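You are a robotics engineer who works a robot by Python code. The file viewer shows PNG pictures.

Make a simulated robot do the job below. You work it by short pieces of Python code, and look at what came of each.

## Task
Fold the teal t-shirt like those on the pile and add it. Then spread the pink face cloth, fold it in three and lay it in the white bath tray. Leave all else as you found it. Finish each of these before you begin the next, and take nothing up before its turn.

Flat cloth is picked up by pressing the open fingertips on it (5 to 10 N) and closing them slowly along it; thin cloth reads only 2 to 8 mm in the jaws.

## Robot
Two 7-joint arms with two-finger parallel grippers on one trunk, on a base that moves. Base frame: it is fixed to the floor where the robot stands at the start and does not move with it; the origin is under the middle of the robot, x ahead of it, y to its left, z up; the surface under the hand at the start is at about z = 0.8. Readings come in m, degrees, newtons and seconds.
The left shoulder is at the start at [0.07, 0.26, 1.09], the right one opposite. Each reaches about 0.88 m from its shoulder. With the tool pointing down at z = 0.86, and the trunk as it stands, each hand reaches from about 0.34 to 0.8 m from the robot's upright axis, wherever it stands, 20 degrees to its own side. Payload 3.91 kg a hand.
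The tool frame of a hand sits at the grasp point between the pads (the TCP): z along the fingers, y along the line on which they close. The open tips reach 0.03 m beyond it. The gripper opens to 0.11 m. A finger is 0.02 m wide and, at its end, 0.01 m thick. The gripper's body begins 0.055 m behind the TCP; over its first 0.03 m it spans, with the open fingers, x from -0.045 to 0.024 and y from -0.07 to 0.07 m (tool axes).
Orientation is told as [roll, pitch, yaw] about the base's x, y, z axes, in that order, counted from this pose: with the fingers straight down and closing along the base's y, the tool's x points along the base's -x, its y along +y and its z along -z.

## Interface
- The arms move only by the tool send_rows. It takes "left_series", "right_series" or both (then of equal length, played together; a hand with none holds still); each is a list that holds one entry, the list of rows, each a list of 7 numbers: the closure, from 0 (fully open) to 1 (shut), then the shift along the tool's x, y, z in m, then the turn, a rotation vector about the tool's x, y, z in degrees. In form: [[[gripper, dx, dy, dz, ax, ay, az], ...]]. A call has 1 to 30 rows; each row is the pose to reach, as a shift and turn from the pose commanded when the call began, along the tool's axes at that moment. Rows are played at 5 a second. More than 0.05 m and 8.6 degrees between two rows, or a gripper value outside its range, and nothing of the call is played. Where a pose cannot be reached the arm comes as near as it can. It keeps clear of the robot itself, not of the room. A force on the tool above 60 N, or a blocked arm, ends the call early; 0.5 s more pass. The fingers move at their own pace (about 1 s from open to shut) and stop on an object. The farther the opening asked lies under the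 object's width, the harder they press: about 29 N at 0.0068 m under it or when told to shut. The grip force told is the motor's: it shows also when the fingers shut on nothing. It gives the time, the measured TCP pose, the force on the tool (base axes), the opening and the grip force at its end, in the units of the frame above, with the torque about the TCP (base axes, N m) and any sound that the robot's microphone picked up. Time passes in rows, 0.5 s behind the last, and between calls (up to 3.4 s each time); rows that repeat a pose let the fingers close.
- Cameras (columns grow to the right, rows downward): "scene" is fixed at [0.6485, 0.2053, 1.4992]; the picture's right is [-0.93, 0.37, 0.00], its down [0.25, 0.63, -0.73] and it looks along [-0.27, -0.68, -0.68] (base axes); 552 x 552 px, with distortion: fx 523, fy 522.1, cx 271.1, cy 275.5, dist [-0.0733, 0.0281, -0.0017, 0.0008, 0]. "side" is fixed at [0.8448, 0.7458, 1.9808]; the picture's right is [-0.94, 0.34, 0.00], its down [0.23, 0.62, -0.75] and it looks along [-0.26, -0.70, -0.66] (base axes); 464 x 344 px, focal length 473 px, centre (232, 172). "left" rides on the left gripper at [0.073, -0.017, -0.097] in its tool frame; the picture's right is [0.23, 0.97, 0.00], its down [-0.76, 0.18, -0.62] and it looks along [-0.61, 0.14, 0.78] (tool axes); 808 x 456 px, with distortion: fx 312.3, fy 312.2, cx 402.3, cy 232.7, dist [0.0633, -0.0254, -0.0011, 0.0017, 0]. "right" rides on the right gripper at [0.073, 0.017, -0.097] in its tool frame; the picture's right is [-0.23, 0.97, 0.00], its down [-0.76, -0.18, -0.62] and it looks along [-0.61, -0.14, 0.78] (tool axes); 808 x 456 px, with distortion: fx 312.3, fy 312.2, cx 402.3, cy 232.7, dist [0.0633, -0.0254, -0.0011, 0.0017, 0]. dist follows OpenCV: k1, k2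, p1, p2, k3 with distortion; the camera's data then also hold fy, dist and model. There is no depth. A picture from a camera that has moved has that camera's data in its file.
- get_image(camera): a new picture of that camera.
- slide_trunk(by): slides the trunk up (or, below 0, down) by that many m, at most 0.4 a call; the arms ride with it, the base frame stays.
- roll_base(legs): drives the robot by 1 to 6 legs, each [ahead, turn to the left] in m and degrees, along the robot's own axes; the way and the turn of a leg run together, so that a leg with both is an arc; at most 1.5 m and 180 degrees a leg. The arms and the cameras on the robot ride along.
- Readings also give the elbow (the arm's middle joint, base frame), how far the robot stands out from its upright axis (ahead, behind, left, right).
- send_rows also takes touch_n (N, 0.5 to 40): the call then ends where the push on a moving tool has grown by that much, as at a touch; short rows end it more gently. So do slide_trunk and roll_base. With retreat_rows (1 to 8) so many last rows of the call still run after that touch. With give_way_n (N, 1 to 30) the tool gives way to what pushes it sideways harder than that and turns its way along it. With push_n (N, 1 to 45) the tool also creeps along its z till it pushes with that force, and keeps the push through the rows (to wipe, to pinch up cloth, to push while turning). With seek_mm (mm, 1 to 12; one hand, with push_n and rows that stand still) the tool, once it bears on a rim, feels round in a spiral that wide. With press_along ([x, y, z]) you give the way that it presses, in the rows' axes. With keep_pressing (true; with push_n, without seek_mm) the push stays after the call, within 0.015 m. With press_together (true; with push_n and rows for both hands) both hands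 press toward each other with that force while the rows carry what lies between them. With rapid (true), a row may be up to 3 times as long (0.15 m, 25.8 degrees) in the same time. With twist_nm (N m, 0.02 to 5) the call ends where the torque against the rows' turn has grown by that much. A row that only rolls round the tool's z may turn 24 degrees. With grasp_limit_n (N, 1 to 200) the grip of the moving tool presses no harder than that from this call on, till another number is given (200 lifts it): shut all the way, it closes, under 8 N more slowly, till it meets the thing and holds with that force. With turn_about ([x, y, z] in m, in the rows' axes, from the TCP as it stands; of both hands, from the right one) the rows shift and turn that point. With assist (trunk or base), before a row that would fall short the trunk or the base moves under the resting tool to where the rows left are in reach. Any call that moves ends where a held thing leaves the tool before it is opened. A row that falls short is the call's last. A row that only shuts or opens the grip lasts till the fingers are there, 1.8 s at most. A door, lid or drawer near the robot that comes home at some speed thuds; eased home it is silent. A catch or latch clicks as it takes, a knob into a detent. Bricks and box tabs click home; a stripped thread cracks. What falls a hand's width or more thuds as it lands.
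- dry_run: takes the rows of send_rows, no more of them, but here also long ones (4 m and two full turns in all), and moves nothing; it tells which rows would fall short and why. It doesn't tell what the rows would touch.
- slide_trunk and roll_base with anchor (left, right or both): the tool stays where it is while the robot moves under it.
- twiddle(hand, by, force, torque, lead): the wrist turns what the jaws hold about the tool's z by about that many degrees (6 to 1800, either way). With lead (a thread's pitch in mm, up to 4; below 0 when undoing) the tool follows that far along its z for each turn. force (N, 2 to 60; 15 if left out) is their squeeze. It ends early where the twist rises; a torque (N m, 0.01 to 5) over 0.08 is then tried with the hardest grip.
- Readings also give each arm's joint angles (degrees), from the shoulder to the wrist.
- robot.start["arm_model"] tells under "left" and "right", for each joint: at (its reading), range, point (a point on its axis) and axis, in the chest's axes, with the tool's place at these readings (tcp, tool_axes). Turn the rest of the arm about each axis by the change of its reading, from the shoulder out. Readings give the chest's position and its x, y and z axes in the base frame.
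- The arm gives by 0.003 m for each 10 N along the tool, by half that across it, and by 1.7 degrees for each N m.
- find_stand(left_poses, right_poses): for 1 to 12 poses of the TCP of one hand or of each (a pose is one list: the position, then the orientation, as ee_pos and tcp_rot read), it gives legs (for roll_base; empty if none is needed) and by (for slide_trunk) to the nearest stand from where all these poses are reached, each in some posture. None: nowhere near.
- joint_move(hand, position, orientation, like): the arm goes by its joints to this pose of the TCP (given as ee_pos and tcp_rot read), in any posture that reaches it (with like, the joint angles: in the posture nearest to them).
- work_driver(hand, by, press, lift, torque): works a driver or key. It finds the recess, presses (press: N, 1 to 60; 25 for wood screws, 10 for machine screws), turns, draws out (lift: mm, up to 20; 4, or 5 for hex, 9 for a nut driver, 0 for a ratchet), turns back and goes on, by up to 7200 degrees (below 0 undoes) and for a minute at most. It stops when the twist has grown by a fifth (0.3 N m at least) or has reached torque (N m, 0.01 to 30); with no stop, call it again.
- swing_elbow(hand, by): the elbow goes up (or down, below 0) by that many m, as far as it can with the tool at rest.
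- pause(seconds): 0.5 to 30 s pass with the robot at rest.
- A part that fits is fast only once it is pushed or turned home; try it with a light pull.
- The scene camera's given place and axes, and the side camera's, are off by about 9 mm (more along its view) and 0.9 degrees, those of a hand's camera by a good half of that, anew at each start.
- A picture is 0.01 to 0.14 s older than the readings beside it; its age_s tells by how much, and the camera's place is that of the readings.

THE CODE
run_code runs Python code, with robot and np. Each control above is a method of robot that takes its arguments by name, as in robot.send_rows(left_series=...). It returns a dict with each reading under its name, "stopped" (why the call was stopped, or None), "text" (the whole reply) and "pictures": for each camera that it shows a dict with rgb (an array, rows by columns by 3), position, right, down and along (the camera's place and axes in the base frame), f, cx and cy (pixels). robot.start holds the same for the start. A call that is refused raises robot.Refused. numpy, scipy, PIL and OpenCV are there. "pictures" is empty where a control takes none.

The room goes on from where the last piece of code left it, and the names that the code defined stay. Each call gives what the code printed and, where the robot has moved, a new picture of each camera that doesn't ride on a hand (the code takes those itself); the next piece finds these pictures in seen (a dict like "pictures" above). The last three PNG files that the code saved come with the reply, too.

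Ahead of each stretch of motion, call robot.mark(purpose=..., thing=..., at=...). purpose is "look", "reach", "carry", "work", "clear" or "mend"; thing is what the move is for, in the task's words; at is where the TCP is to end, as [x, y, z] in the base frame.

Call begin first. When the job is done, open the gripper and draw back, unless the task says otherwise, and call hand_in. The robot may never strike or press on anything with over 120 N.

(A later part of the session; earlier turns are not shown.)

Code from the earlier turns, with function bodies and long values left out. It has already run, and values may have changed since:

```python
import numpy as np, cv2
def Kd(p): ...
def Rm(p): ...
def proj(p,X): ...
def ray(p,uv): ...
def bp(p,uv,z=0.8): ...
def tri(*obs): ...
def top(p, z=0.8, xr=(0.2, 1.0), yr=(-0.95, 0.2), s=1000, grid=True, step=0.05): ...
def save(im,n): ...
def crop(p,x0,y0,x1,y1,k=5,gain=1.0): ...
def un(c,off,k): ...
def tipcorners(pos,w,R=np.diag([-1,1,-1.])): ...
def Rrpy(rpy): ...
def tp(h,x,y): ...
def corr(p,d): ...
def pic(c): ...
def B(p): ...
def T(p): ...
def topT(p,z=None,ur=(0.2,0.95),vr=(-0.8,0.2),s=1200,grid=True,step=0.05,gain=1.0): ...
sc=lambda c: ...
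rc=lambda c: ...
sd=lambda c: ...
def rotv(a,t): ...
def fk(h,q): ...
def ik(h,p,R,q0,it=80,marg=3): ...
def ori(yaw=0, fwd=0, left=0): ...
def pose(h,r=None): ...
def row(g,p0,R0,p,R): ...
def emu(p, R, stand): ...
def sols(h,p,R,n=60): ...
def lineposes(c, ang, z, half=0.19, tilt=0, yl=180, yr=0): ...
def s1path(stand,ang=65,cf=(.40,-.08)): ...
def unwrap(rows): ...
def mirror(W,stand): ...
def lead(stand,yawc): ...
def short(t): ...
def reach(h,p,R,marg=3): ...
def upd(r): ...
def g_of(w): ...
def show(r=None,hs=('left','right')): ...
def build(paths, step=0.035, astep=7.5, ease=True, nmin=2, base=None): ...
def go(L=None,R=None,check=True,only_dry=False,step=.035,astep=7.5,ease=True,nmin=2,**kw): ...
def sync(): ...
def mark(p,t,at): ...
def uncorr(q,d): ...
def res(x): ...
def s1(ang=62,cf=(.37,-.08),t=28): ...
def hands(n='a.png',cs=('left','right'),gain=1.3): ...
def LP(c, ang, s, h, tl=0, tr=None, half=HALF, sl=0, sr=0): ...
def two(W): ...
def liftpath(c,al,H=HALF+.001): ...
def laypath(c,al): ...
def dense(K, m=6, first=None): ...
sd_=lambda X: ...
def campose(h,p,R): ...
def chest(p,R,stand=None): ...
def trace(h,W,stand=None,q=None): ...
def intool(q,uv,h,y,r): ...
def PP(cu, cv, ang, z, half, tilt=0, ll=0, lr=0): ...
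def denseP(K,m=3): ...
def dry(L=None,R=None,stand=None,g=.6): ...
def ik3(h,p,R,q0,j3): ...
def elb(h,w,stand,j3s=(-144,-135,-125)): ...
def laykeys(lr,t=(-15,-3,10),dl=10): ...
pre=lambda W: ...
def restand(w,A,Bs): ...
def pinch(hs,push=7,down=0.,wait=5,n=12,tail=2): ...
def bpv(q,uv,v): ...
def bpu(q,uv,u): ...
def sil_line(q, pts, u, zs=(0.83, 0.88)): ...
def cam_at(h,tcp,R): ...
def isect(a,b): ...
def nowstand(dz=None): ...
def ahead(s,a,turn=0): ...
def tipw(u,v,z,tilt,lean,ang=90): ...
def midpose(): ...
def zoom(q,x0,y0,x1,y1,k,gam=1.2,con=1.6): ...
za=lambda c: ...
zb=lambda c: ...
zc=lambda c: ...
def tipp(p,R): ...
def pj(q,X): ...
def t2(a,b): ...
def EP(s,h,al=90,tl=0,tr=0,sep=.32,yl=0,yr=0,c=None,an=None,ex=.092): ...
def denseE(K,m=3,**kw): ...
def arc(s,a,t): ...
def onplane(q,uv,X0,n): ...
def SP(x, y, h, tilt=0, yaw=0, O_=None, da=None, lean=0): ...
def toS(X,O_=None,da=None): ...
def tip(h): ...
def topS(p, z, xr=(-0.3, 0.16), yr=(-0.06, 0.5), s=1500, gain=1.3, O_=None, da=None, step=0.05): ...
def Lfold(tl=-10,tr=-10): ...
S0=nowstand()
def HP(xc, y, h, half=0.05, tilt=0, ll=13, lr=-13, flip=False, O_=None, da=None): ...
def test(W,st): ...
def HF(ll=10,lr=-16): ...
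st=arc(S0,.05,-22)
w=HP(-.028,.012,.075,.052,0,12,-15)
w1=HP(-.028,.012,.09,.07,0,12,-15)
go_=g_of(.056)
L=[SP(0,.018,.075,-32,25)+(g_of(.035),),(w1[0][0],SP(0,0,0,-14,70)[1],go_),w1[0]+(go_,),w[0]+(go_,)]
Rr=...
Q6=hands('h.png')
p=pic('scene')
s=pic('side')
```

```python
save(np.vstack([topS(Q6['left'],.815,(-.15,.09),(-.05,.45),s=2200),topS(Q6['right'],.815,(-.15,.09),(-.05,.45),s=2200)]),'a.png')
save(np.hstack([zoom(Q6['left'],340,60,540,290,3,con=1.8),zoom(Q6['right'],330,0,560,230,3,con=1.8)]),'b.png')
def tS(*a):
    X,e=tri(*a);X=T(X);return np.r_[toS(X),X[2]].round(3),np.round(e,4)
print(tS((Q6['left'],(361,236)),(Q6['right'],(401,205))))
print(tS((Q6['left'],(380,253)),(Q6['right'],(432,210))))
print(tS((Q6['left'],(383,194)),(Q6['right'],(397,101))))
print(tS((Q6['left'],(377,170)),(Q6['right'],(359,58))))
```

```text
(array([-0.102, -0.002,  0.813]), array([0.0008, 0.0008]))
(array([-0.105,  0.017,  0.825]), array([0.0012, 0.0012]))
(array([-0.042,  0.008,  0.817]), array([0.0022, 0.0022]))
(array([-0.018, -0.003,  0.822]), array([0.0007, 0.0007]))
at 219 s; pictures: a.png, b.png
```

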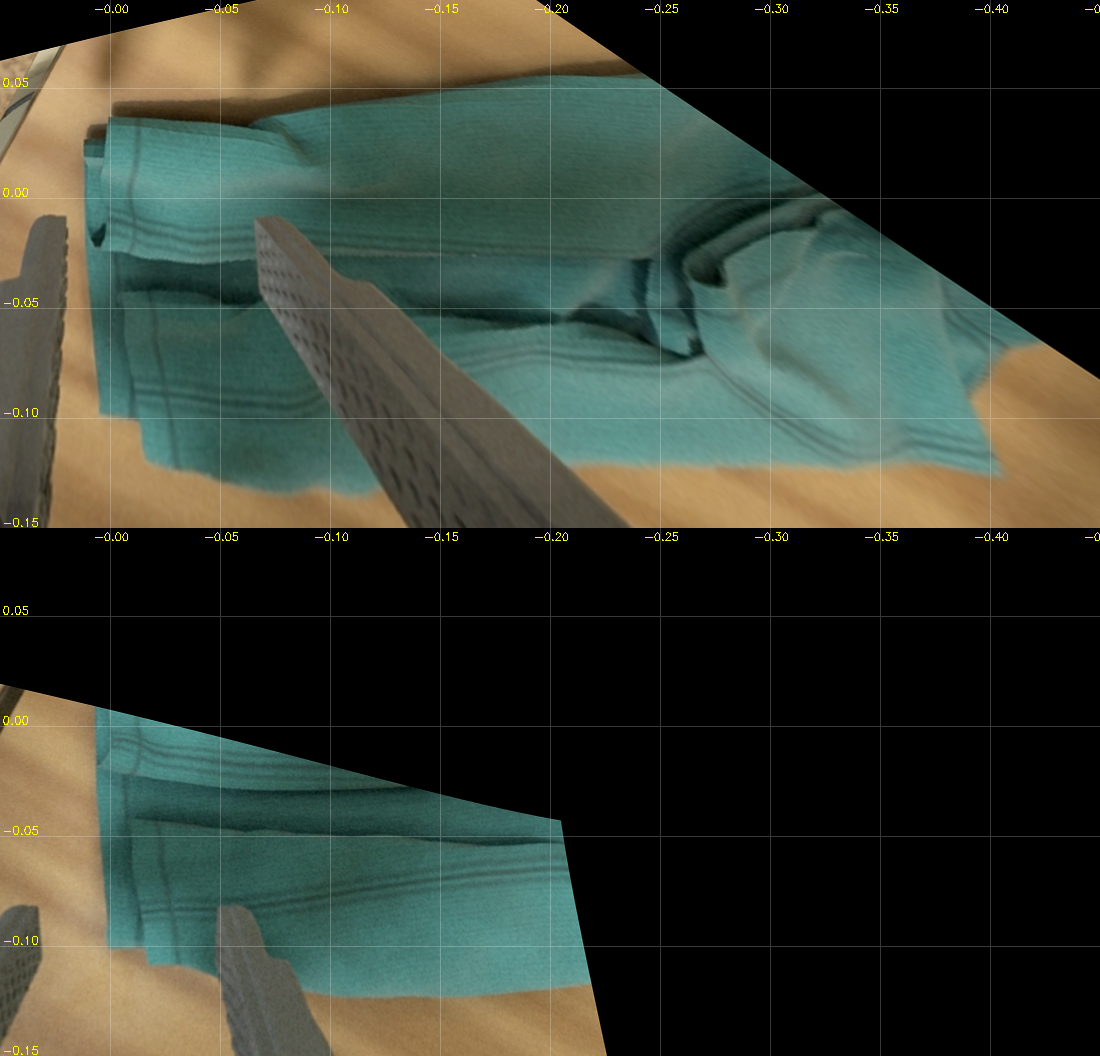

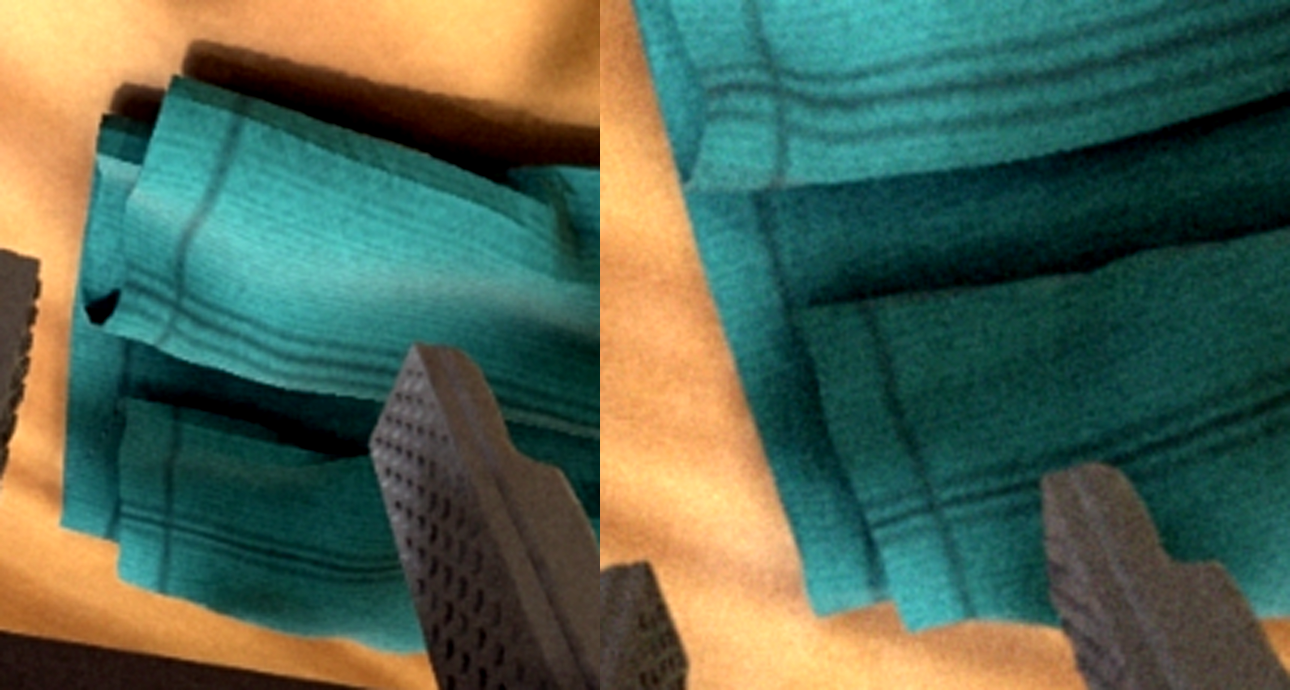

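```python
def HP2(xc,y,h,half=.05,tilt=0,ll=12,lr=-15,dy=.008):
    return [HP(xc,y-dy/2,h,half,tilt,ll,lr)[0],HP(xc,y+dy/2,h,half,tilt,ll,lr)[1]]
w=HP2(-.032,.016,.016,.0515)
mark('reach','teal t-shirt (hem corners)',w[0][0])
r=go(**two([w]),step=.02,nmin=4)
r=pinch(['left','right'],7,down=.007,wait=4,n=12)
show()
Q6=hands('h.png')
```

```text
t 230.1 stopped: None base [-0.0068, -0.1212, -8.5] chest z 1.3014
  left TCP [0.4604 0.1113 0.8341] tip [0.4549 0.1082 0.8048] z [-0.18 -0.1  -0.98] x [ 0.86  0.47 -0.21] F [ 1.1 -1.   6.6] w 0.0042 gf 28.9 q [76, 23, -111, 88, -63, 0, -3] elb [0.39 0.31 1.2 ]
  right TCP [0.365  0.0493 0.836 ] tip [0.3717 0.053  0.807 ] z [ 0.23  0.12 -0.97] x [0.84 0.47 0.26] F [-0.6 -0.6  7.7] w 0.007 gf 13.1 q [72, -21, -116, 85, -68, -30, -6] elb [ 0.42 -0.17  1.18]
at 230 s; pictures: scene, side, h.png
```

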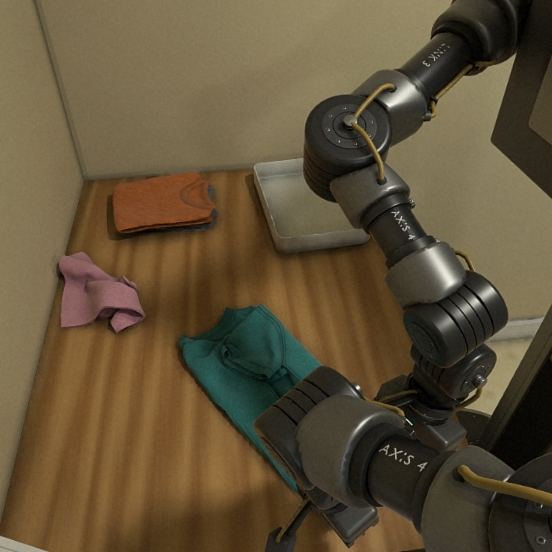

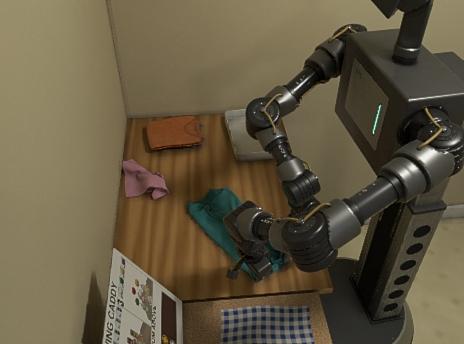

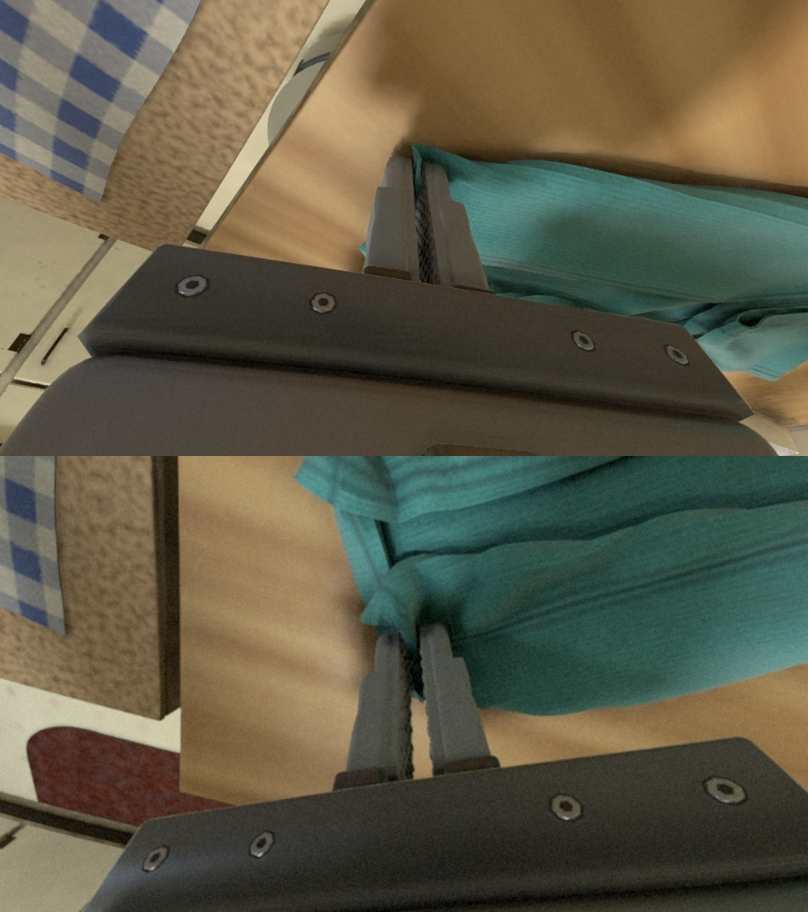

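```python
K=[(.02,.02,0),(.05,.065,0),(.11,.132,0),(.18,.178,0)]
W=[HP2(-.032,y,h,.0515,t) for y,h,t in K]
mark('work','teal t-shirt (fold hem to collar)',W[-1][0][0])
r=go(**two(W),step=.02)
show()
p=pic('scene');s=pic('side');save(np.vstack([topS(p,.815,(-.18,.1),s=1600),topS(s,.815,(-.18,.1),s=1600)]),'b.png')
r=upd(robot.roll_base(legs=[[.05,-22]],anchor='both'));sync();show();print(toS(tip('left')),toS(tip('right')),np.round(nowstand(),3))
Q6=hands('h.png')
p=pic('scene');s=pic('side');save(np.vstack([topS(p,.815,(-.18,.1),s=1600),topS(s,.815,(-.18,.1),s=1600)]),'a.png')
```

```text
t 233.6 stopped: None base [-0.0068, -0.1212, -8.5] chest z 1.3005
  left TCP [ 0.5427 -0.0283  1.0035] tip [ 0.5372 -0.0314  0.9742] z [-0.19 -0.1  -0.98] x [ 0.86  0.47 -0.21] F [ 0.4 -0.6 -0.3] w 0.0042 gf 28.7 q [96, 2, -110, 76, -71, 23, 7] elb [0.44 0.18 1.33]
  right TCP [ 0.4435 -0.0927  1.0036] tip [ 0.4503 -0.0889  0.9746] z [ 0.23  0.12 -0.97] x [0.85 0.46 0.26] F [-1.1 -0.4 -2.7] w 0.0062 gf 10.2 q [101, 2, -112, 120, -67, -16, 4] elb [ 0.49 -0.31  1.36]
t 237.9 stopped: None base [0.035, -0.1388, -30.7] chest z 1.3001
  left TCP [ 0.5424 -0.0276  1.0035] tip [ 0.5369 -0.0307  0.9742] z [-0.19 -0.1  -0.98] x [ 0.86  0.47 -0.21] F [ 0.  -0.8  0. ] w 0.0042 gf 29.7 q [95, 38, -106, 118, -70, 8, 34] elb [0.57 0.23 1.32]
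  right TCP [ 0.4438 -0.0925  1.0031] tip [ 0.4506 -0.0888  0.9741] z [ 0.23  0.12 -0.97] x [0.85 0.46 0.26] F [-0.9  0.1 -2.9] w 0.0062 gf 9.4 q [100, -20, -107, 108, -66, -12, -8] elb [ 0.44 -0.33  1.35]
[0.0208 0.1747] [-0.0828  0.1836] [  0.073  -0.122 -15.6     0.21 ]
at 238 s; pictures: scene, side, b.png, h.png, a.png
```

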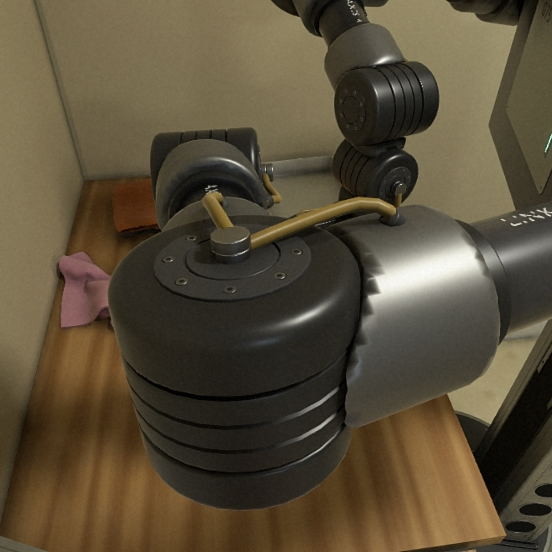

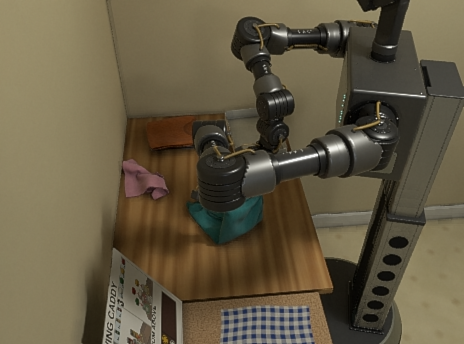

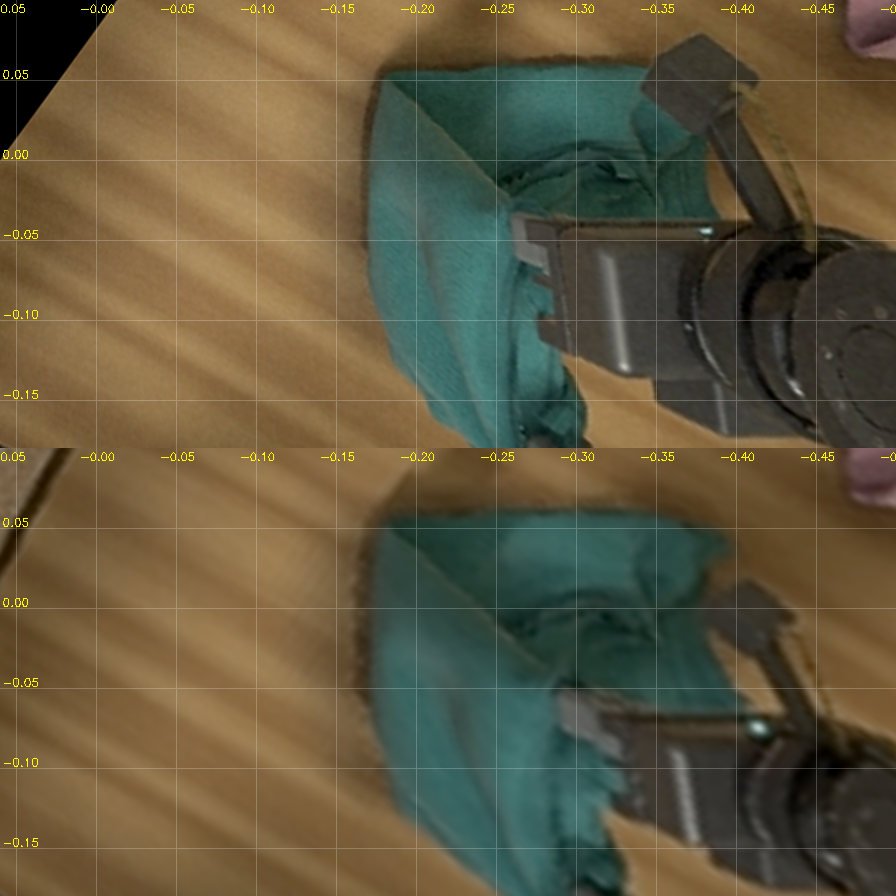

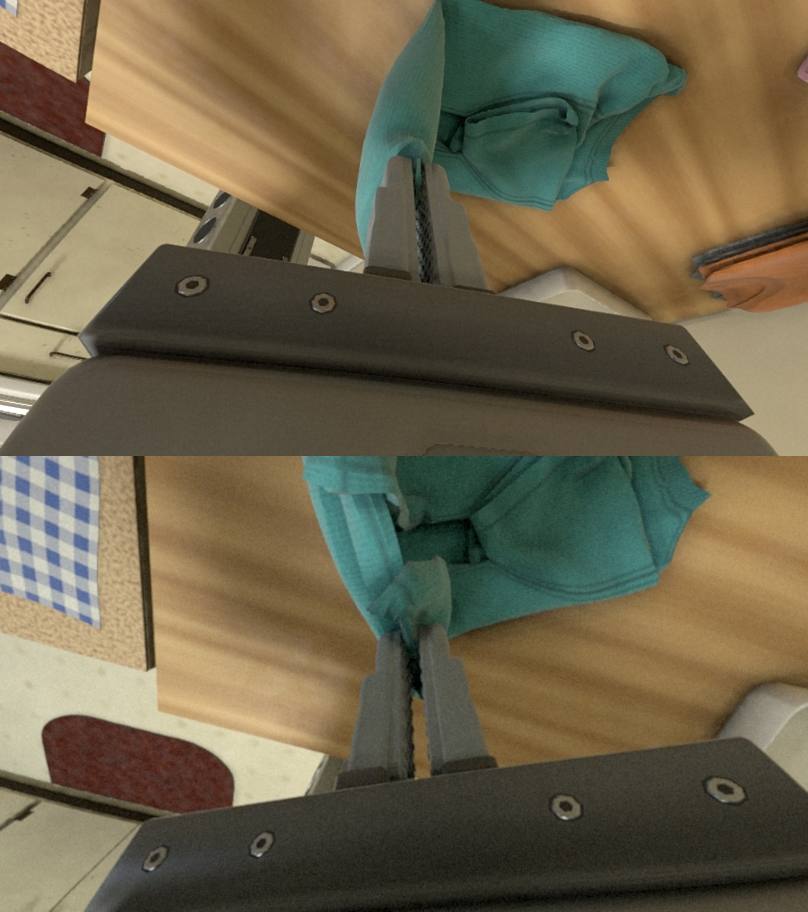

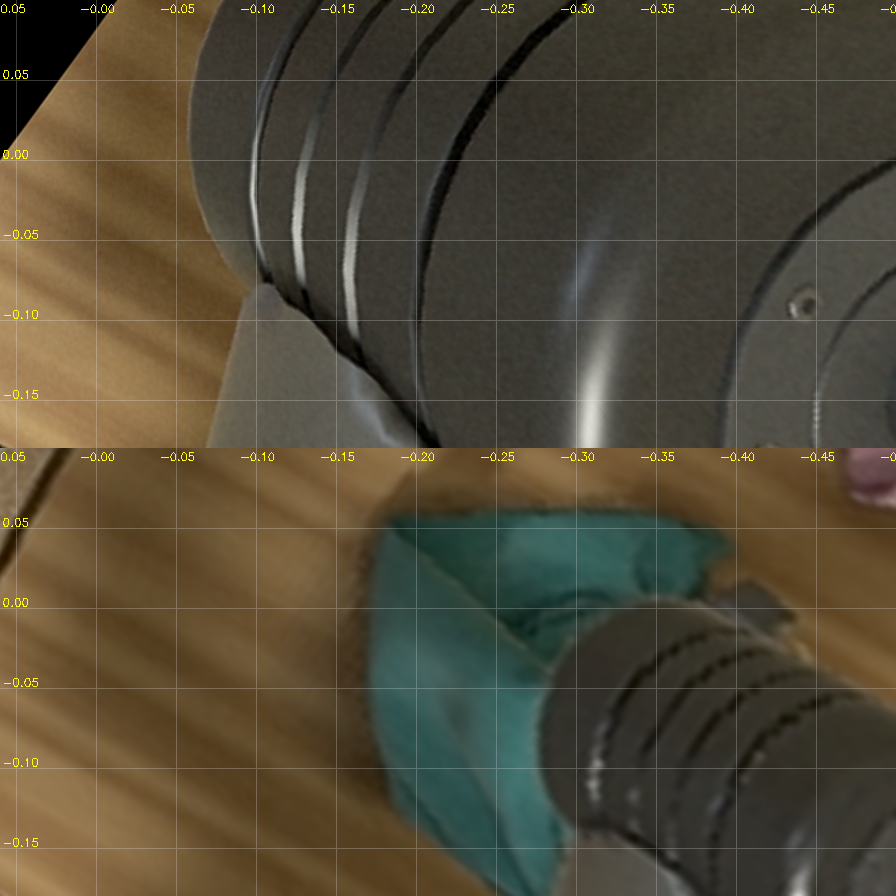

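```python
save(np.vstack([topS(Q6['left'],.81,(-.15,.09),(.1,.5),s=2200),topS(Q6['right'],.81,(-.15,.09),(.1,.5),s=2200)]),'b.png')
print('Ltip',tS((Q6['left'],(608,180)),(Q6['right'],(711,38))),'Lsh',tS((Q6['left'],(553,209)),(Q6['right'],(659,127))),'Rtip',toS(T(bp(Q6['left'],(688,85),.81))[0]))
K=[(-.031,.25,.142,-4),(-.029,.312,.088,-8),(-.027,.348,.045,-8)]
W=[HP2(x,y,h,.052,t,dy=.004) for x,y,h,t in K]
mark('work','teal t-shirt (fold hem to collar)',W[-1][0][0])
r=go(**two(W),step=.02)
show()
Q7=hands('h.png')
p=pic('scene');s=pic('side');save(np.vstack([topS(p,.825,(-.18,.1),(.1,.5),s=2000),topS(s,.825,(-.18,.1),(.1,.5),s=2000)]),'a.png')
```

```text
Ltip (array([-0.058,  0.403,  0.823]), array([0.0011, 0.0011])) Lsh (array([-0.115,  0.378,  0.818]), array([0., 0.])) Rtip [0.0369 0.4028]
t 241.7 stopped: None base [0.0349, -0.1388, -30.6] chest z 1.3001
  left TCP [ 0.6317 -0.1799  0.8739] tip [ 0.6244 -0.1794  0.8448] z [-0.24  0.01 -0.97] x [ 0.84  0.5  -0.2 ] F [ 0.1 -0.5  0. ] w 0.004 gf 28.8 q [82, 1, -117, 55, -68, 22, 11] elb [ 0.56 -0.01  1.23]
  right TCP [ 0.5297 -0.2401  0.8739] tip [ 0.5346 -0.2328  0.8452] z [ 0.16  0.24 -0.96] x [0.86 0.44 0.26] F [-1.1  0.4 -2.8] w 0.0062 gf 9.8 q [84, 5, -120, 95, -44, -13, -48] elb [ 0.43 -0.5   1.25]
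at 242 s; pictures: scene, side, b.png, h.png, a.png
```

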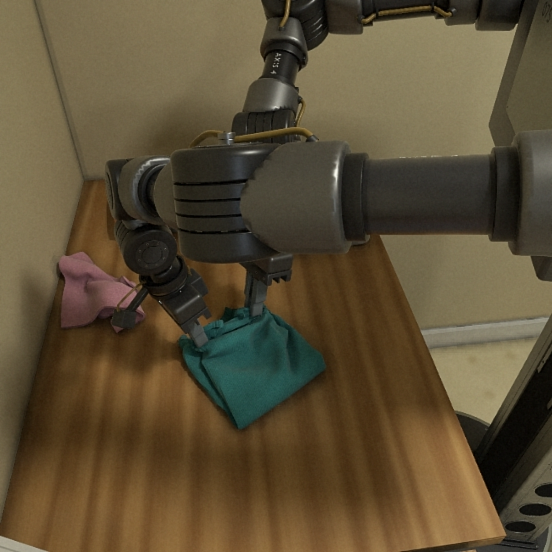

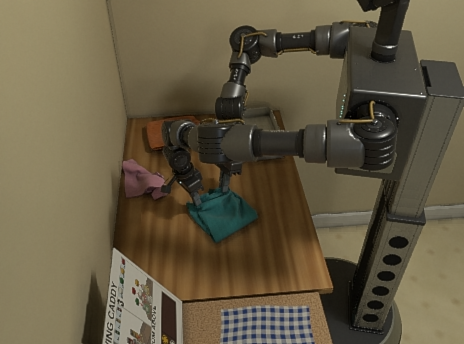

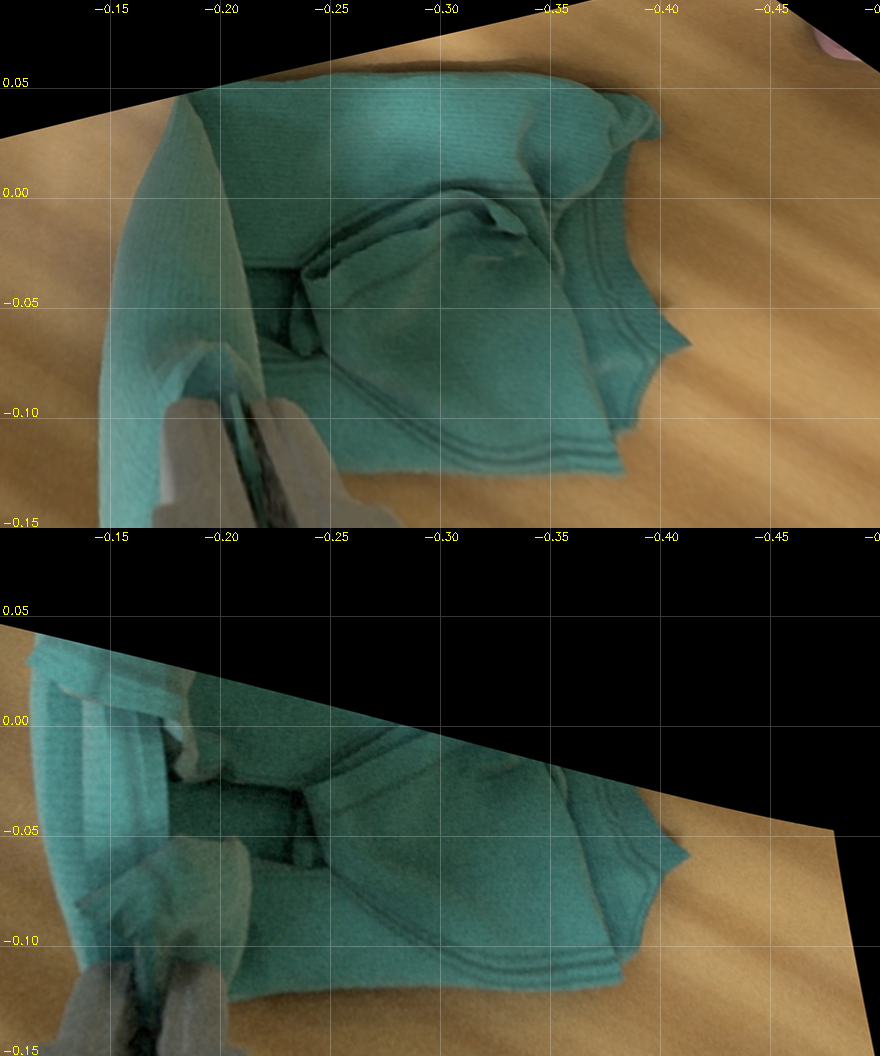

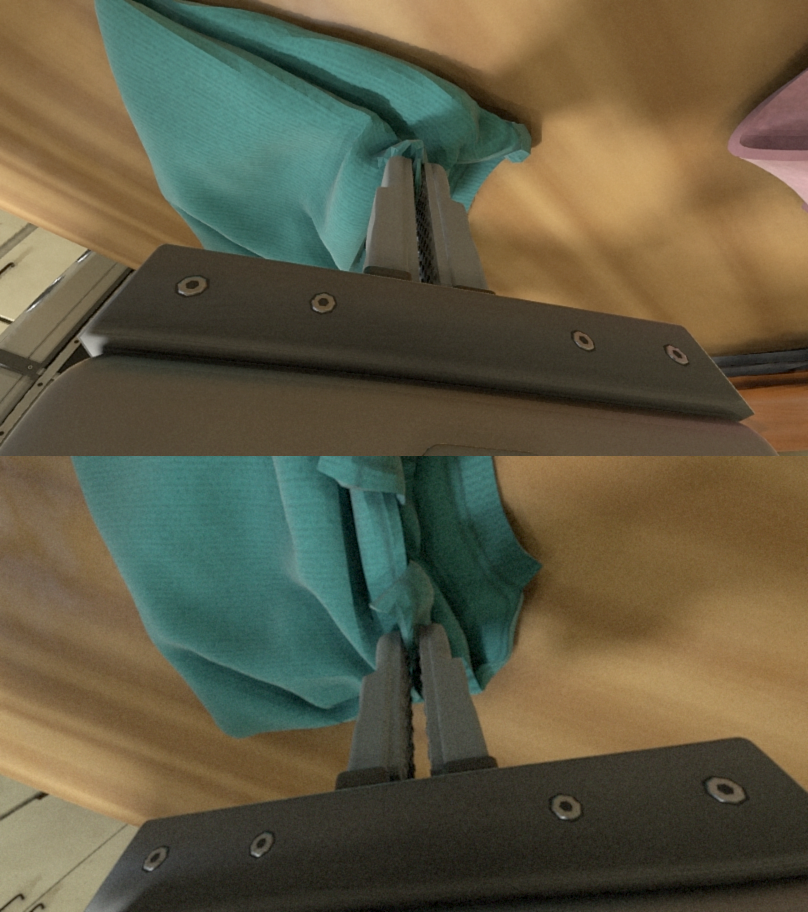

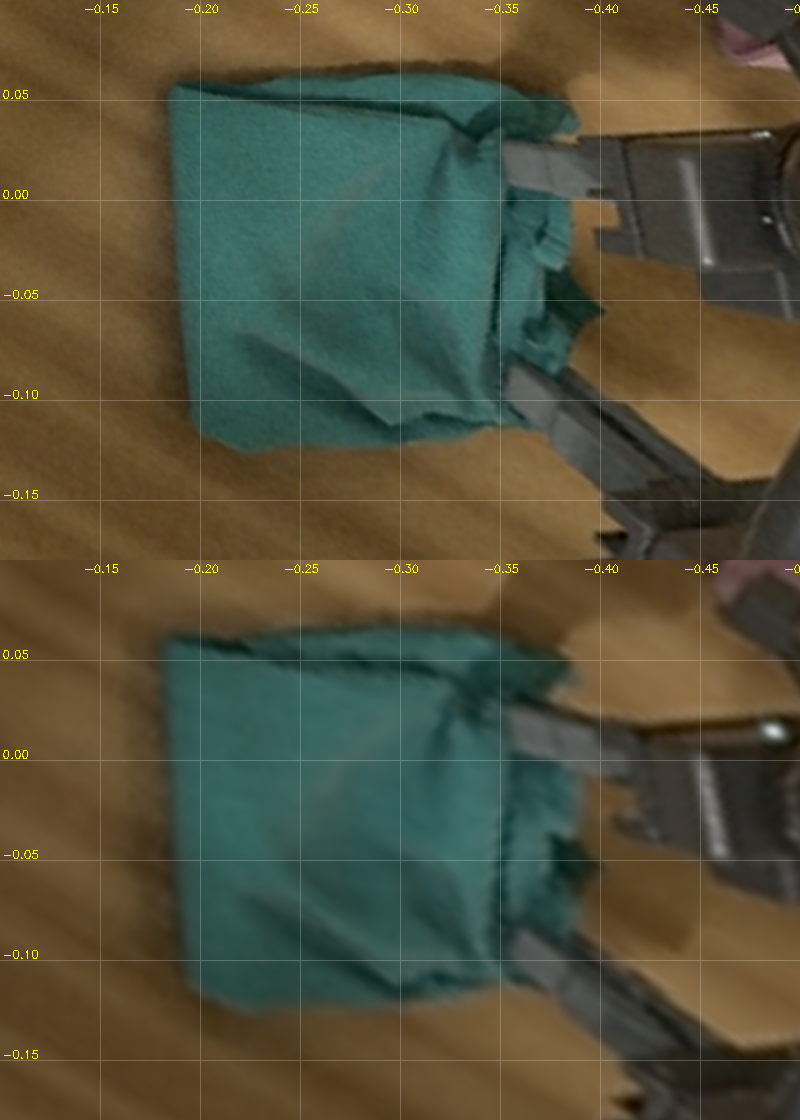

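```python
def HP3(y,h,t=-6,xc=-.030,half=.058,ll=10,lr=-11): return HP(xc,y,h,half,t,ll,lr)
mark('reach','teal t-shirt (folded, open end)',HP3(.359,.04)[0][0])
gq=g_of(.072)
w=HP3(.359,.044)
r=go(L=[w[0]+(gq,)],R=[w[1]+(gq,)],nmin=6,ease=False)
show()
Q8=hands('h.png')
p=pic('scene');save(np.vstack([topS(p,.825,(-.15,.09),(.1,.5),s=2000),topS(Q8['right'],.825,(-.15,.09),(.1,.5),s=2000)]),'a.png')
```

```text
t 243.4 stopped: None base [0.0349, -0.1388, -30.6] chest z 1.3001
  left TCP [ 0.6396 -0.1893  0.873 ] tip [ 0.6334 -0.189   0.8436] z [-0.21  0.01 -0.98] x [ 0.85  0.5  -0.17] F [ 0.3 -0.6  0. ] w 0.0722 gf 0.1 q [82, 0, -118, 53, -67, 21, 11] elb [ 0.56 -0.02  1.23]
  right TCP [ 0.5272 -0.2501  0.8733] tip [ 0.5307 -0.2446  0.844 ] z [ 0.12  0.18 -0.98] x [0.87 0.46 0.19] F [-1.3  0.3 -3.3] w 0.072 gf 0.1 q [85, 4, -120, 94, -47, -10, -46] elb [ 0.43 -0.49  1.25]
at 243 s; pictures: scene, side, h.png, a.png
```

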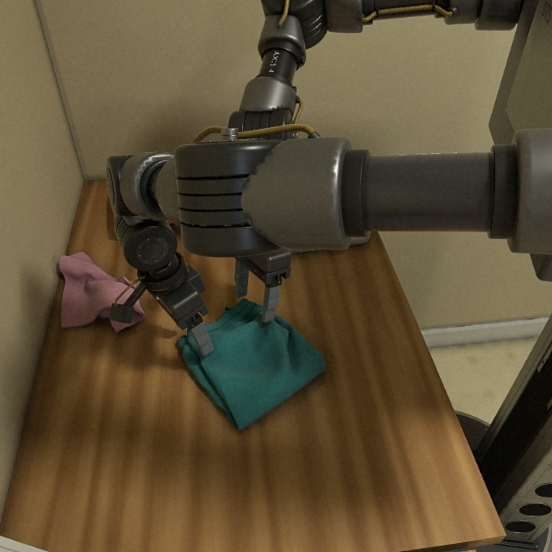

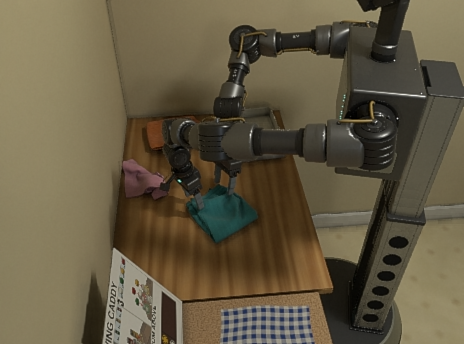

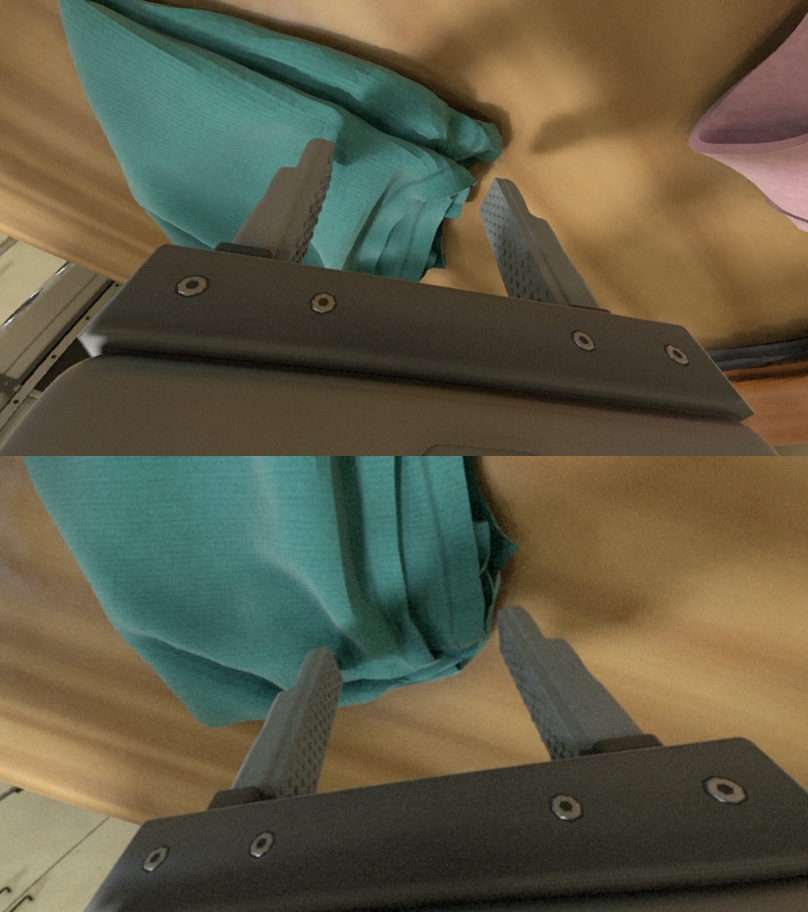

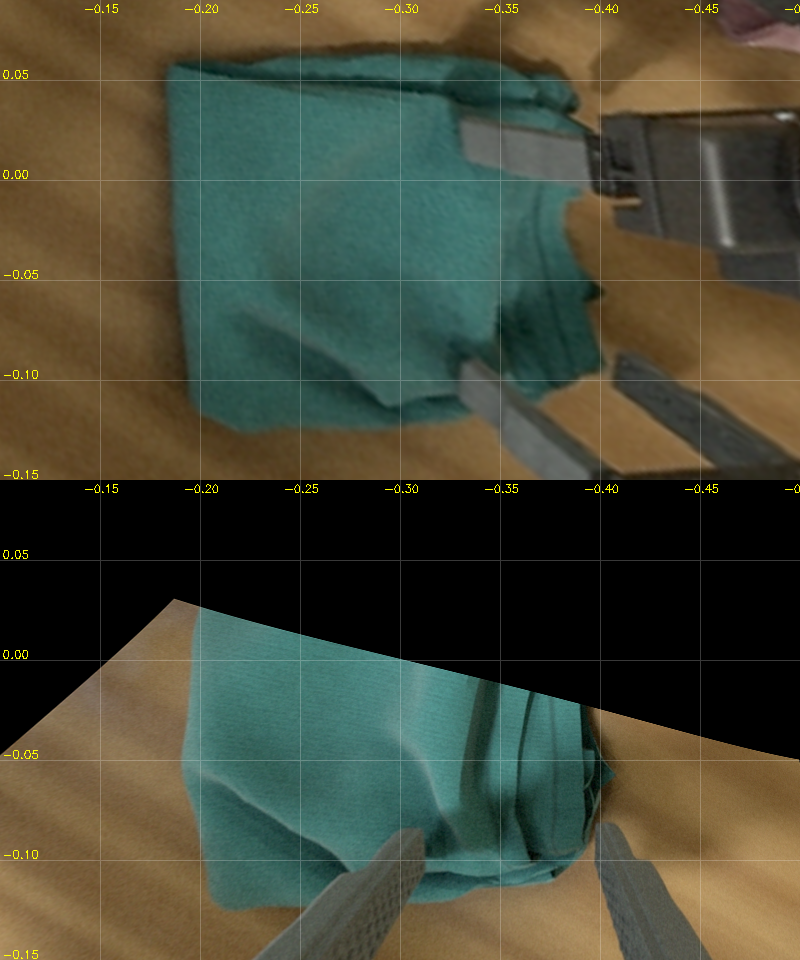

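```python
w=HP3(.359,.017)
mark('reach','teal t-shirt (folded, open end)',HP3(.359,.005)[0][0])
r=go(**two([w]),step=.012,nmin=4)
show()
r=pinch(['left','right'],8,down=.005,wait=5,n=14,tail=3)
show()
Q8=hands('h.png')
p=pic('scene');save(zoom(p,160,270,350,450,5,con=1.6),'a.png')
```

```text
t 244.7 stopped: None base [0.0349, -0.1388, -30.6] chest z 1.3001
  left TCP [ 0.6388 -0.1895  0.8466] tip [ 0.6329 -0.1893  0.8172] z [-0.2   0.01 -0.98] x [ 0.85  0.5  -0.17] F [ 0.5 -0.8  0.2] w 0.0722 gf 0.1 q [79, -2, -119, 49, -65, 21, 10] elb [ 0.55 -0.02  1.22]
  right TCP [ 0.5275 -0.2507  0.8461] tip [ 0.5311 -0.2452  0.8168] z [ 0.12  0.18 -0.98] x [0.87 0.46 0.19] F [-1.6  0.6 -2.1] w 0.072 gf 0.0 q [82, 3, -122, 90, -45, -11, -49] elb [ 0.43 -0.49  1.23]
t 252.1 stopped: None base [0.0349, -0.1388, -30.6] chest z 1.3001
  left TCP [ 0.6358 -0.1885  0.8381] tip [ 0.6296 -0.1881  0.8087] z [-0.2   0.01 -0.98] x [ 0.85  0.49 -0.17] F [-1.2  0.4  8.7] w 0.01 gf 26.0 q [78, -3, -120, 47, -65, 21, 9] elb [ 0.55 -0.03  1.21]
  right TCP [ 0.5288 -0.2461  0.8385] tip [ 0.5324 -0.2404  0.8093] z [ 0.12  0.19 -0.97] x [0.87 0.46 0.2 ] F [-0.8  1.3  8.1] w 0.0114 gf 29.6 q [81, 3, -122, 88, -45, -10, -50] elb [ 0.43 -0.48  1.23]
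at 252 s; pictures: scene, side, h.png, a.png
```

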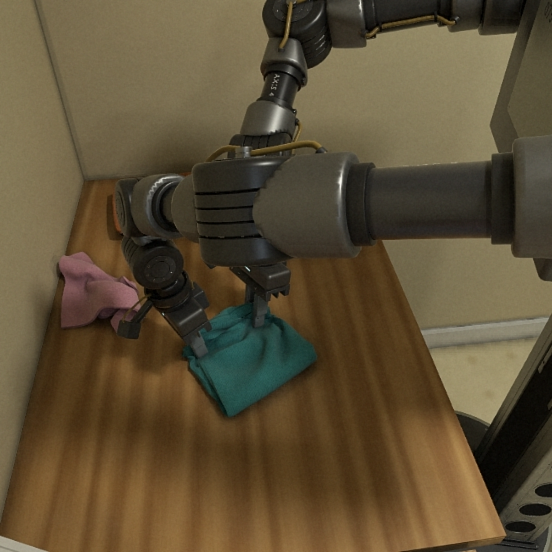

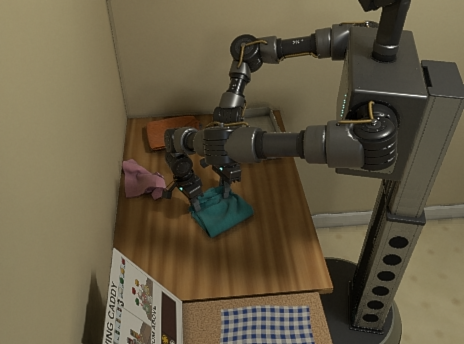

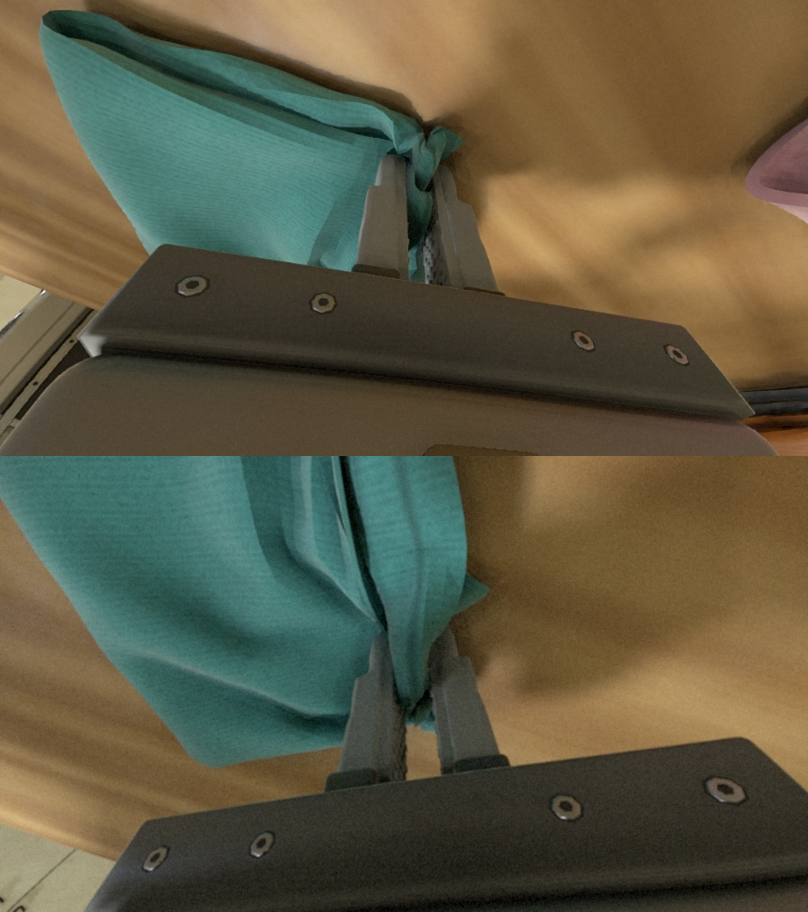

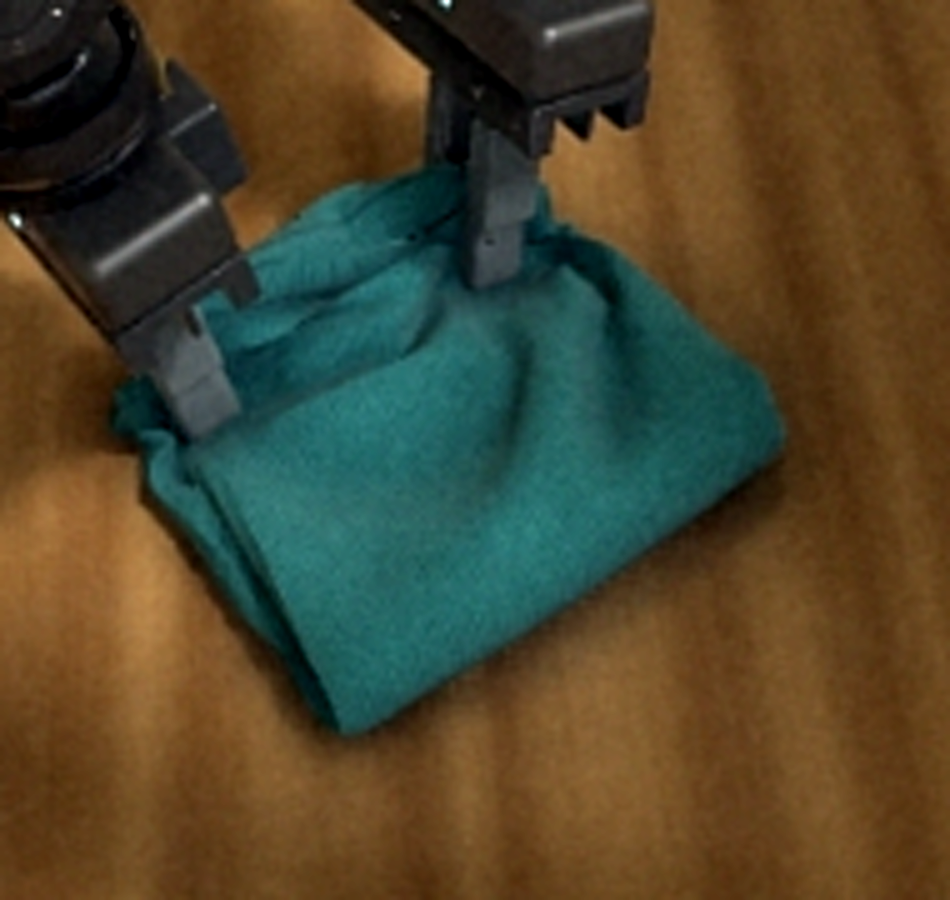

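```python
S0=nowstand();print(np.round(S0,3))
PA=94.;PC=np.array([.70,-.60])
def PL(a,z,tilt,ll=24,lr=3,half=.057):
    n=np.array([np.sin(np.radians(PA)),-np.cos(np.radians(PA))]);c=PC+a*n
    return PP(c[0],c[1],PA,z,half,tilt,ll,lr)
KP=[(.07,1.03,12),(.065,.985,18),(.02,.935,30),(-.025,.89,40),(-.04,.872,45),(-.09,.89,45),(-.12,.95,35)]
WP=[PL(*k) for k in KP]
for st in [(.129,-.193,-28,.21),(.129,-.193,-28,.1),(.129,-.193,-28,0),(.165,-.19,-32,.1),(.165,-.19,-32,.21),(.14,-.16,-35,.1),(.12,-.16,-40,.1),(.198,-.225,-28,.1)]:
    print(st,test(WP,st))
```

```text
[  0.07   -0.122 -15.5     0.21 ]
(0.129, -0.193, -28, 0.21) right hand would fall short: row 1 (row 1: joint 3 at its end ; short by 0.041 m and 8.0 degrees; another posture of the arm reaches the last pose; )
(0.129, -0.193, -28, 0.1) right hand would fall short: row 1 (row 1: joint 3 at its end ; short by 0.057 m and 10.0 degrees; another posture of the arm reaches the last pose; )
(0.129, -0.193, -28, 0) right hand would fall short: row 1, 2 (row 1: joint 3 at its end ; short by 0.091 m and 13.0 degrees; another posture of the arm reaches the last pose; )
(0.165, -0.19, -32, 0.1) right hand would fall short: row 1 (row 1: joint 3 at its end ; short by 0.03 m and 6.0 degrees; another posture of the arm reaches the last pose; )
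(0.165, -0.19, -32, 0.21) right hand would fall short: row 1 (row 1: joint 3 at its end ; short by 0.014 m and 3.0 degrees; another posture of the arm reaches the last pose; )
(0.14, -0.16, -35, 0.1) right hand would fall short: row 1, 2 (row 1: joint 3 at its end ; short by 0.101 m and 19.0 degrees; another posture of the arm reaches the last pose; )
(0.12, -0.16, -40, 0.1) right hand would fall short: row 1, 2, 3 (row 1: joint 2, 3 at its end ; short by 0.157 m and 30.0 degrees; another posture of the arm reaches the last pose; )
(0.198, -0.225, -28, 0.1) left hand would fall short: row 6, 7 (row 6: joint 2, 5 at its end ; short by 0.033 m and 0.0 degrees; the last pose is in reach with the trunk moved by -0.15 m; )
at 252 s; pictures: scene, side
```

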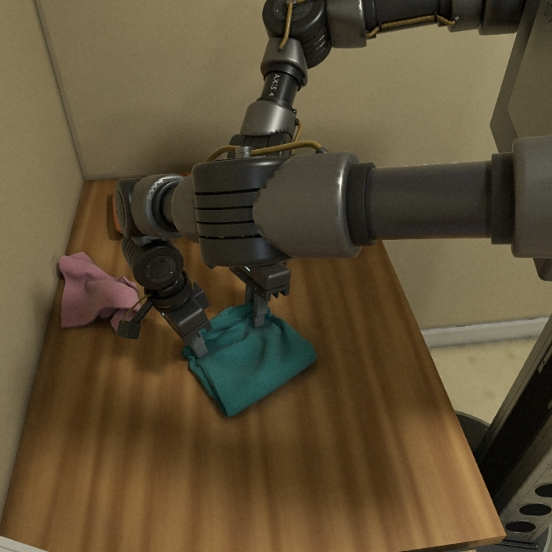

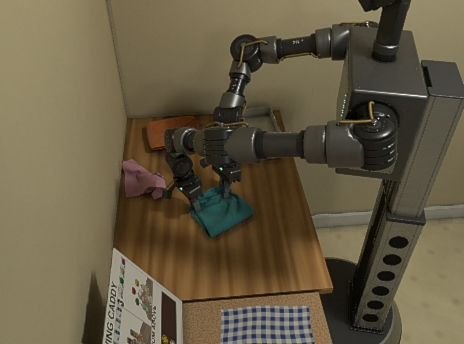

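```python
KP=[(.07,1.03,25),(.06,.985,28),(.02,.935,33),(-.025,.89,38),(-.04,.872,40),(-.085,.885,40),(-.10,.94,25)]
WP=[PL(*k) for k in KP]
for t1,a,t2,dz in [(-14,.08,0,.21),(-14,.11,0,.21),(-10,.09,0,.21),(-14,.09,0,.1),(-20,.10,8,.21),(0,.09,-12,.21),(0,.09,-12,.1),(-14,.06,0,.21)]:
    st=arc(arc(S0,0,t1) if t1==0 else (S0[0],S0[1],S0[2]+t1,S0[3]),a,t2)[:3]+(dz,)
    print((t1,a,t2),np.round(st,3),test(WP,st))
    print('    ',[elb('right',WP[i][1],st,(-140,-125)) for i in (0,2,4,5,6)])
```

```text
(-14, 0.08, 0) [  0.14   -0.161 -29.5     0.21 ] every row is in reach
     [[-0.591, -0.593], [-0.658, -0.675], [-0.705, -0.721], [-0.733, -0.748], [-0.711, -0.731]]
(-14, 0.11, 0) [  0.166  -0.176 -29.5     0.21 ] every row is in reach
     [[-0.626, -0.64], [-0.685, -0.705], [-0.731, -0.747], [-0.757, -0.771], [-0.733, -0.755]]
(-10, 0.09, 0) [  0.152  -0.16  -25.5     0.21 ] every row is in reach
     [[-0.622, -0.636], [-0.681, -0.699], [-0.725, -0.74], [-0.75, -0.764], [-0.73, -0.749]]
(-14, 0.09, 0) [  0.149  -0.166 -29.5     0.1  ] every row is in reach
     [[-0.593, -0.598], [-0.666, -0.689], [-0.722, -0.743], [-0.744, -0.764], [-0.708, -0.734]]
(-20, 0.1, 8) [  0.156  -0.174 -27.5     0.21 ] every row is in reach
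     [[-0.626, -0.639], [-0.684, -0.704], [-0.73, -0.746], [-0.756, -0.771], [-0.734, -0.755]]
(0, 0.09, -12) [  0.154  -0.154 -27.5     0.21 ] every row is in reach
     [[-0.611, -0.622], [-0.67, -0.689], [-0.715, -0.73], [-0.741, -0.755], [-0.721, -0.74]]
(0, 0.09, -12) [  0.154  -0.154 -27.5     0.1  ] every row is in reach
     [[-0.599, -0.608], [-0.67, -0.692], [-0.724, -0.743], [-0.746, -0.763], [-0.712, -0.735]]
(-14, 0.06, 0) [  0.123  -0.151 -29.5     0.21 ] every row is in reach
     [[-0.553, None], [-0.638, -0.652], [-0.687, -0.703], [-0.716, -0.731], [-0.695, -0.715]]
at 252 s; pictures: scene, side
```

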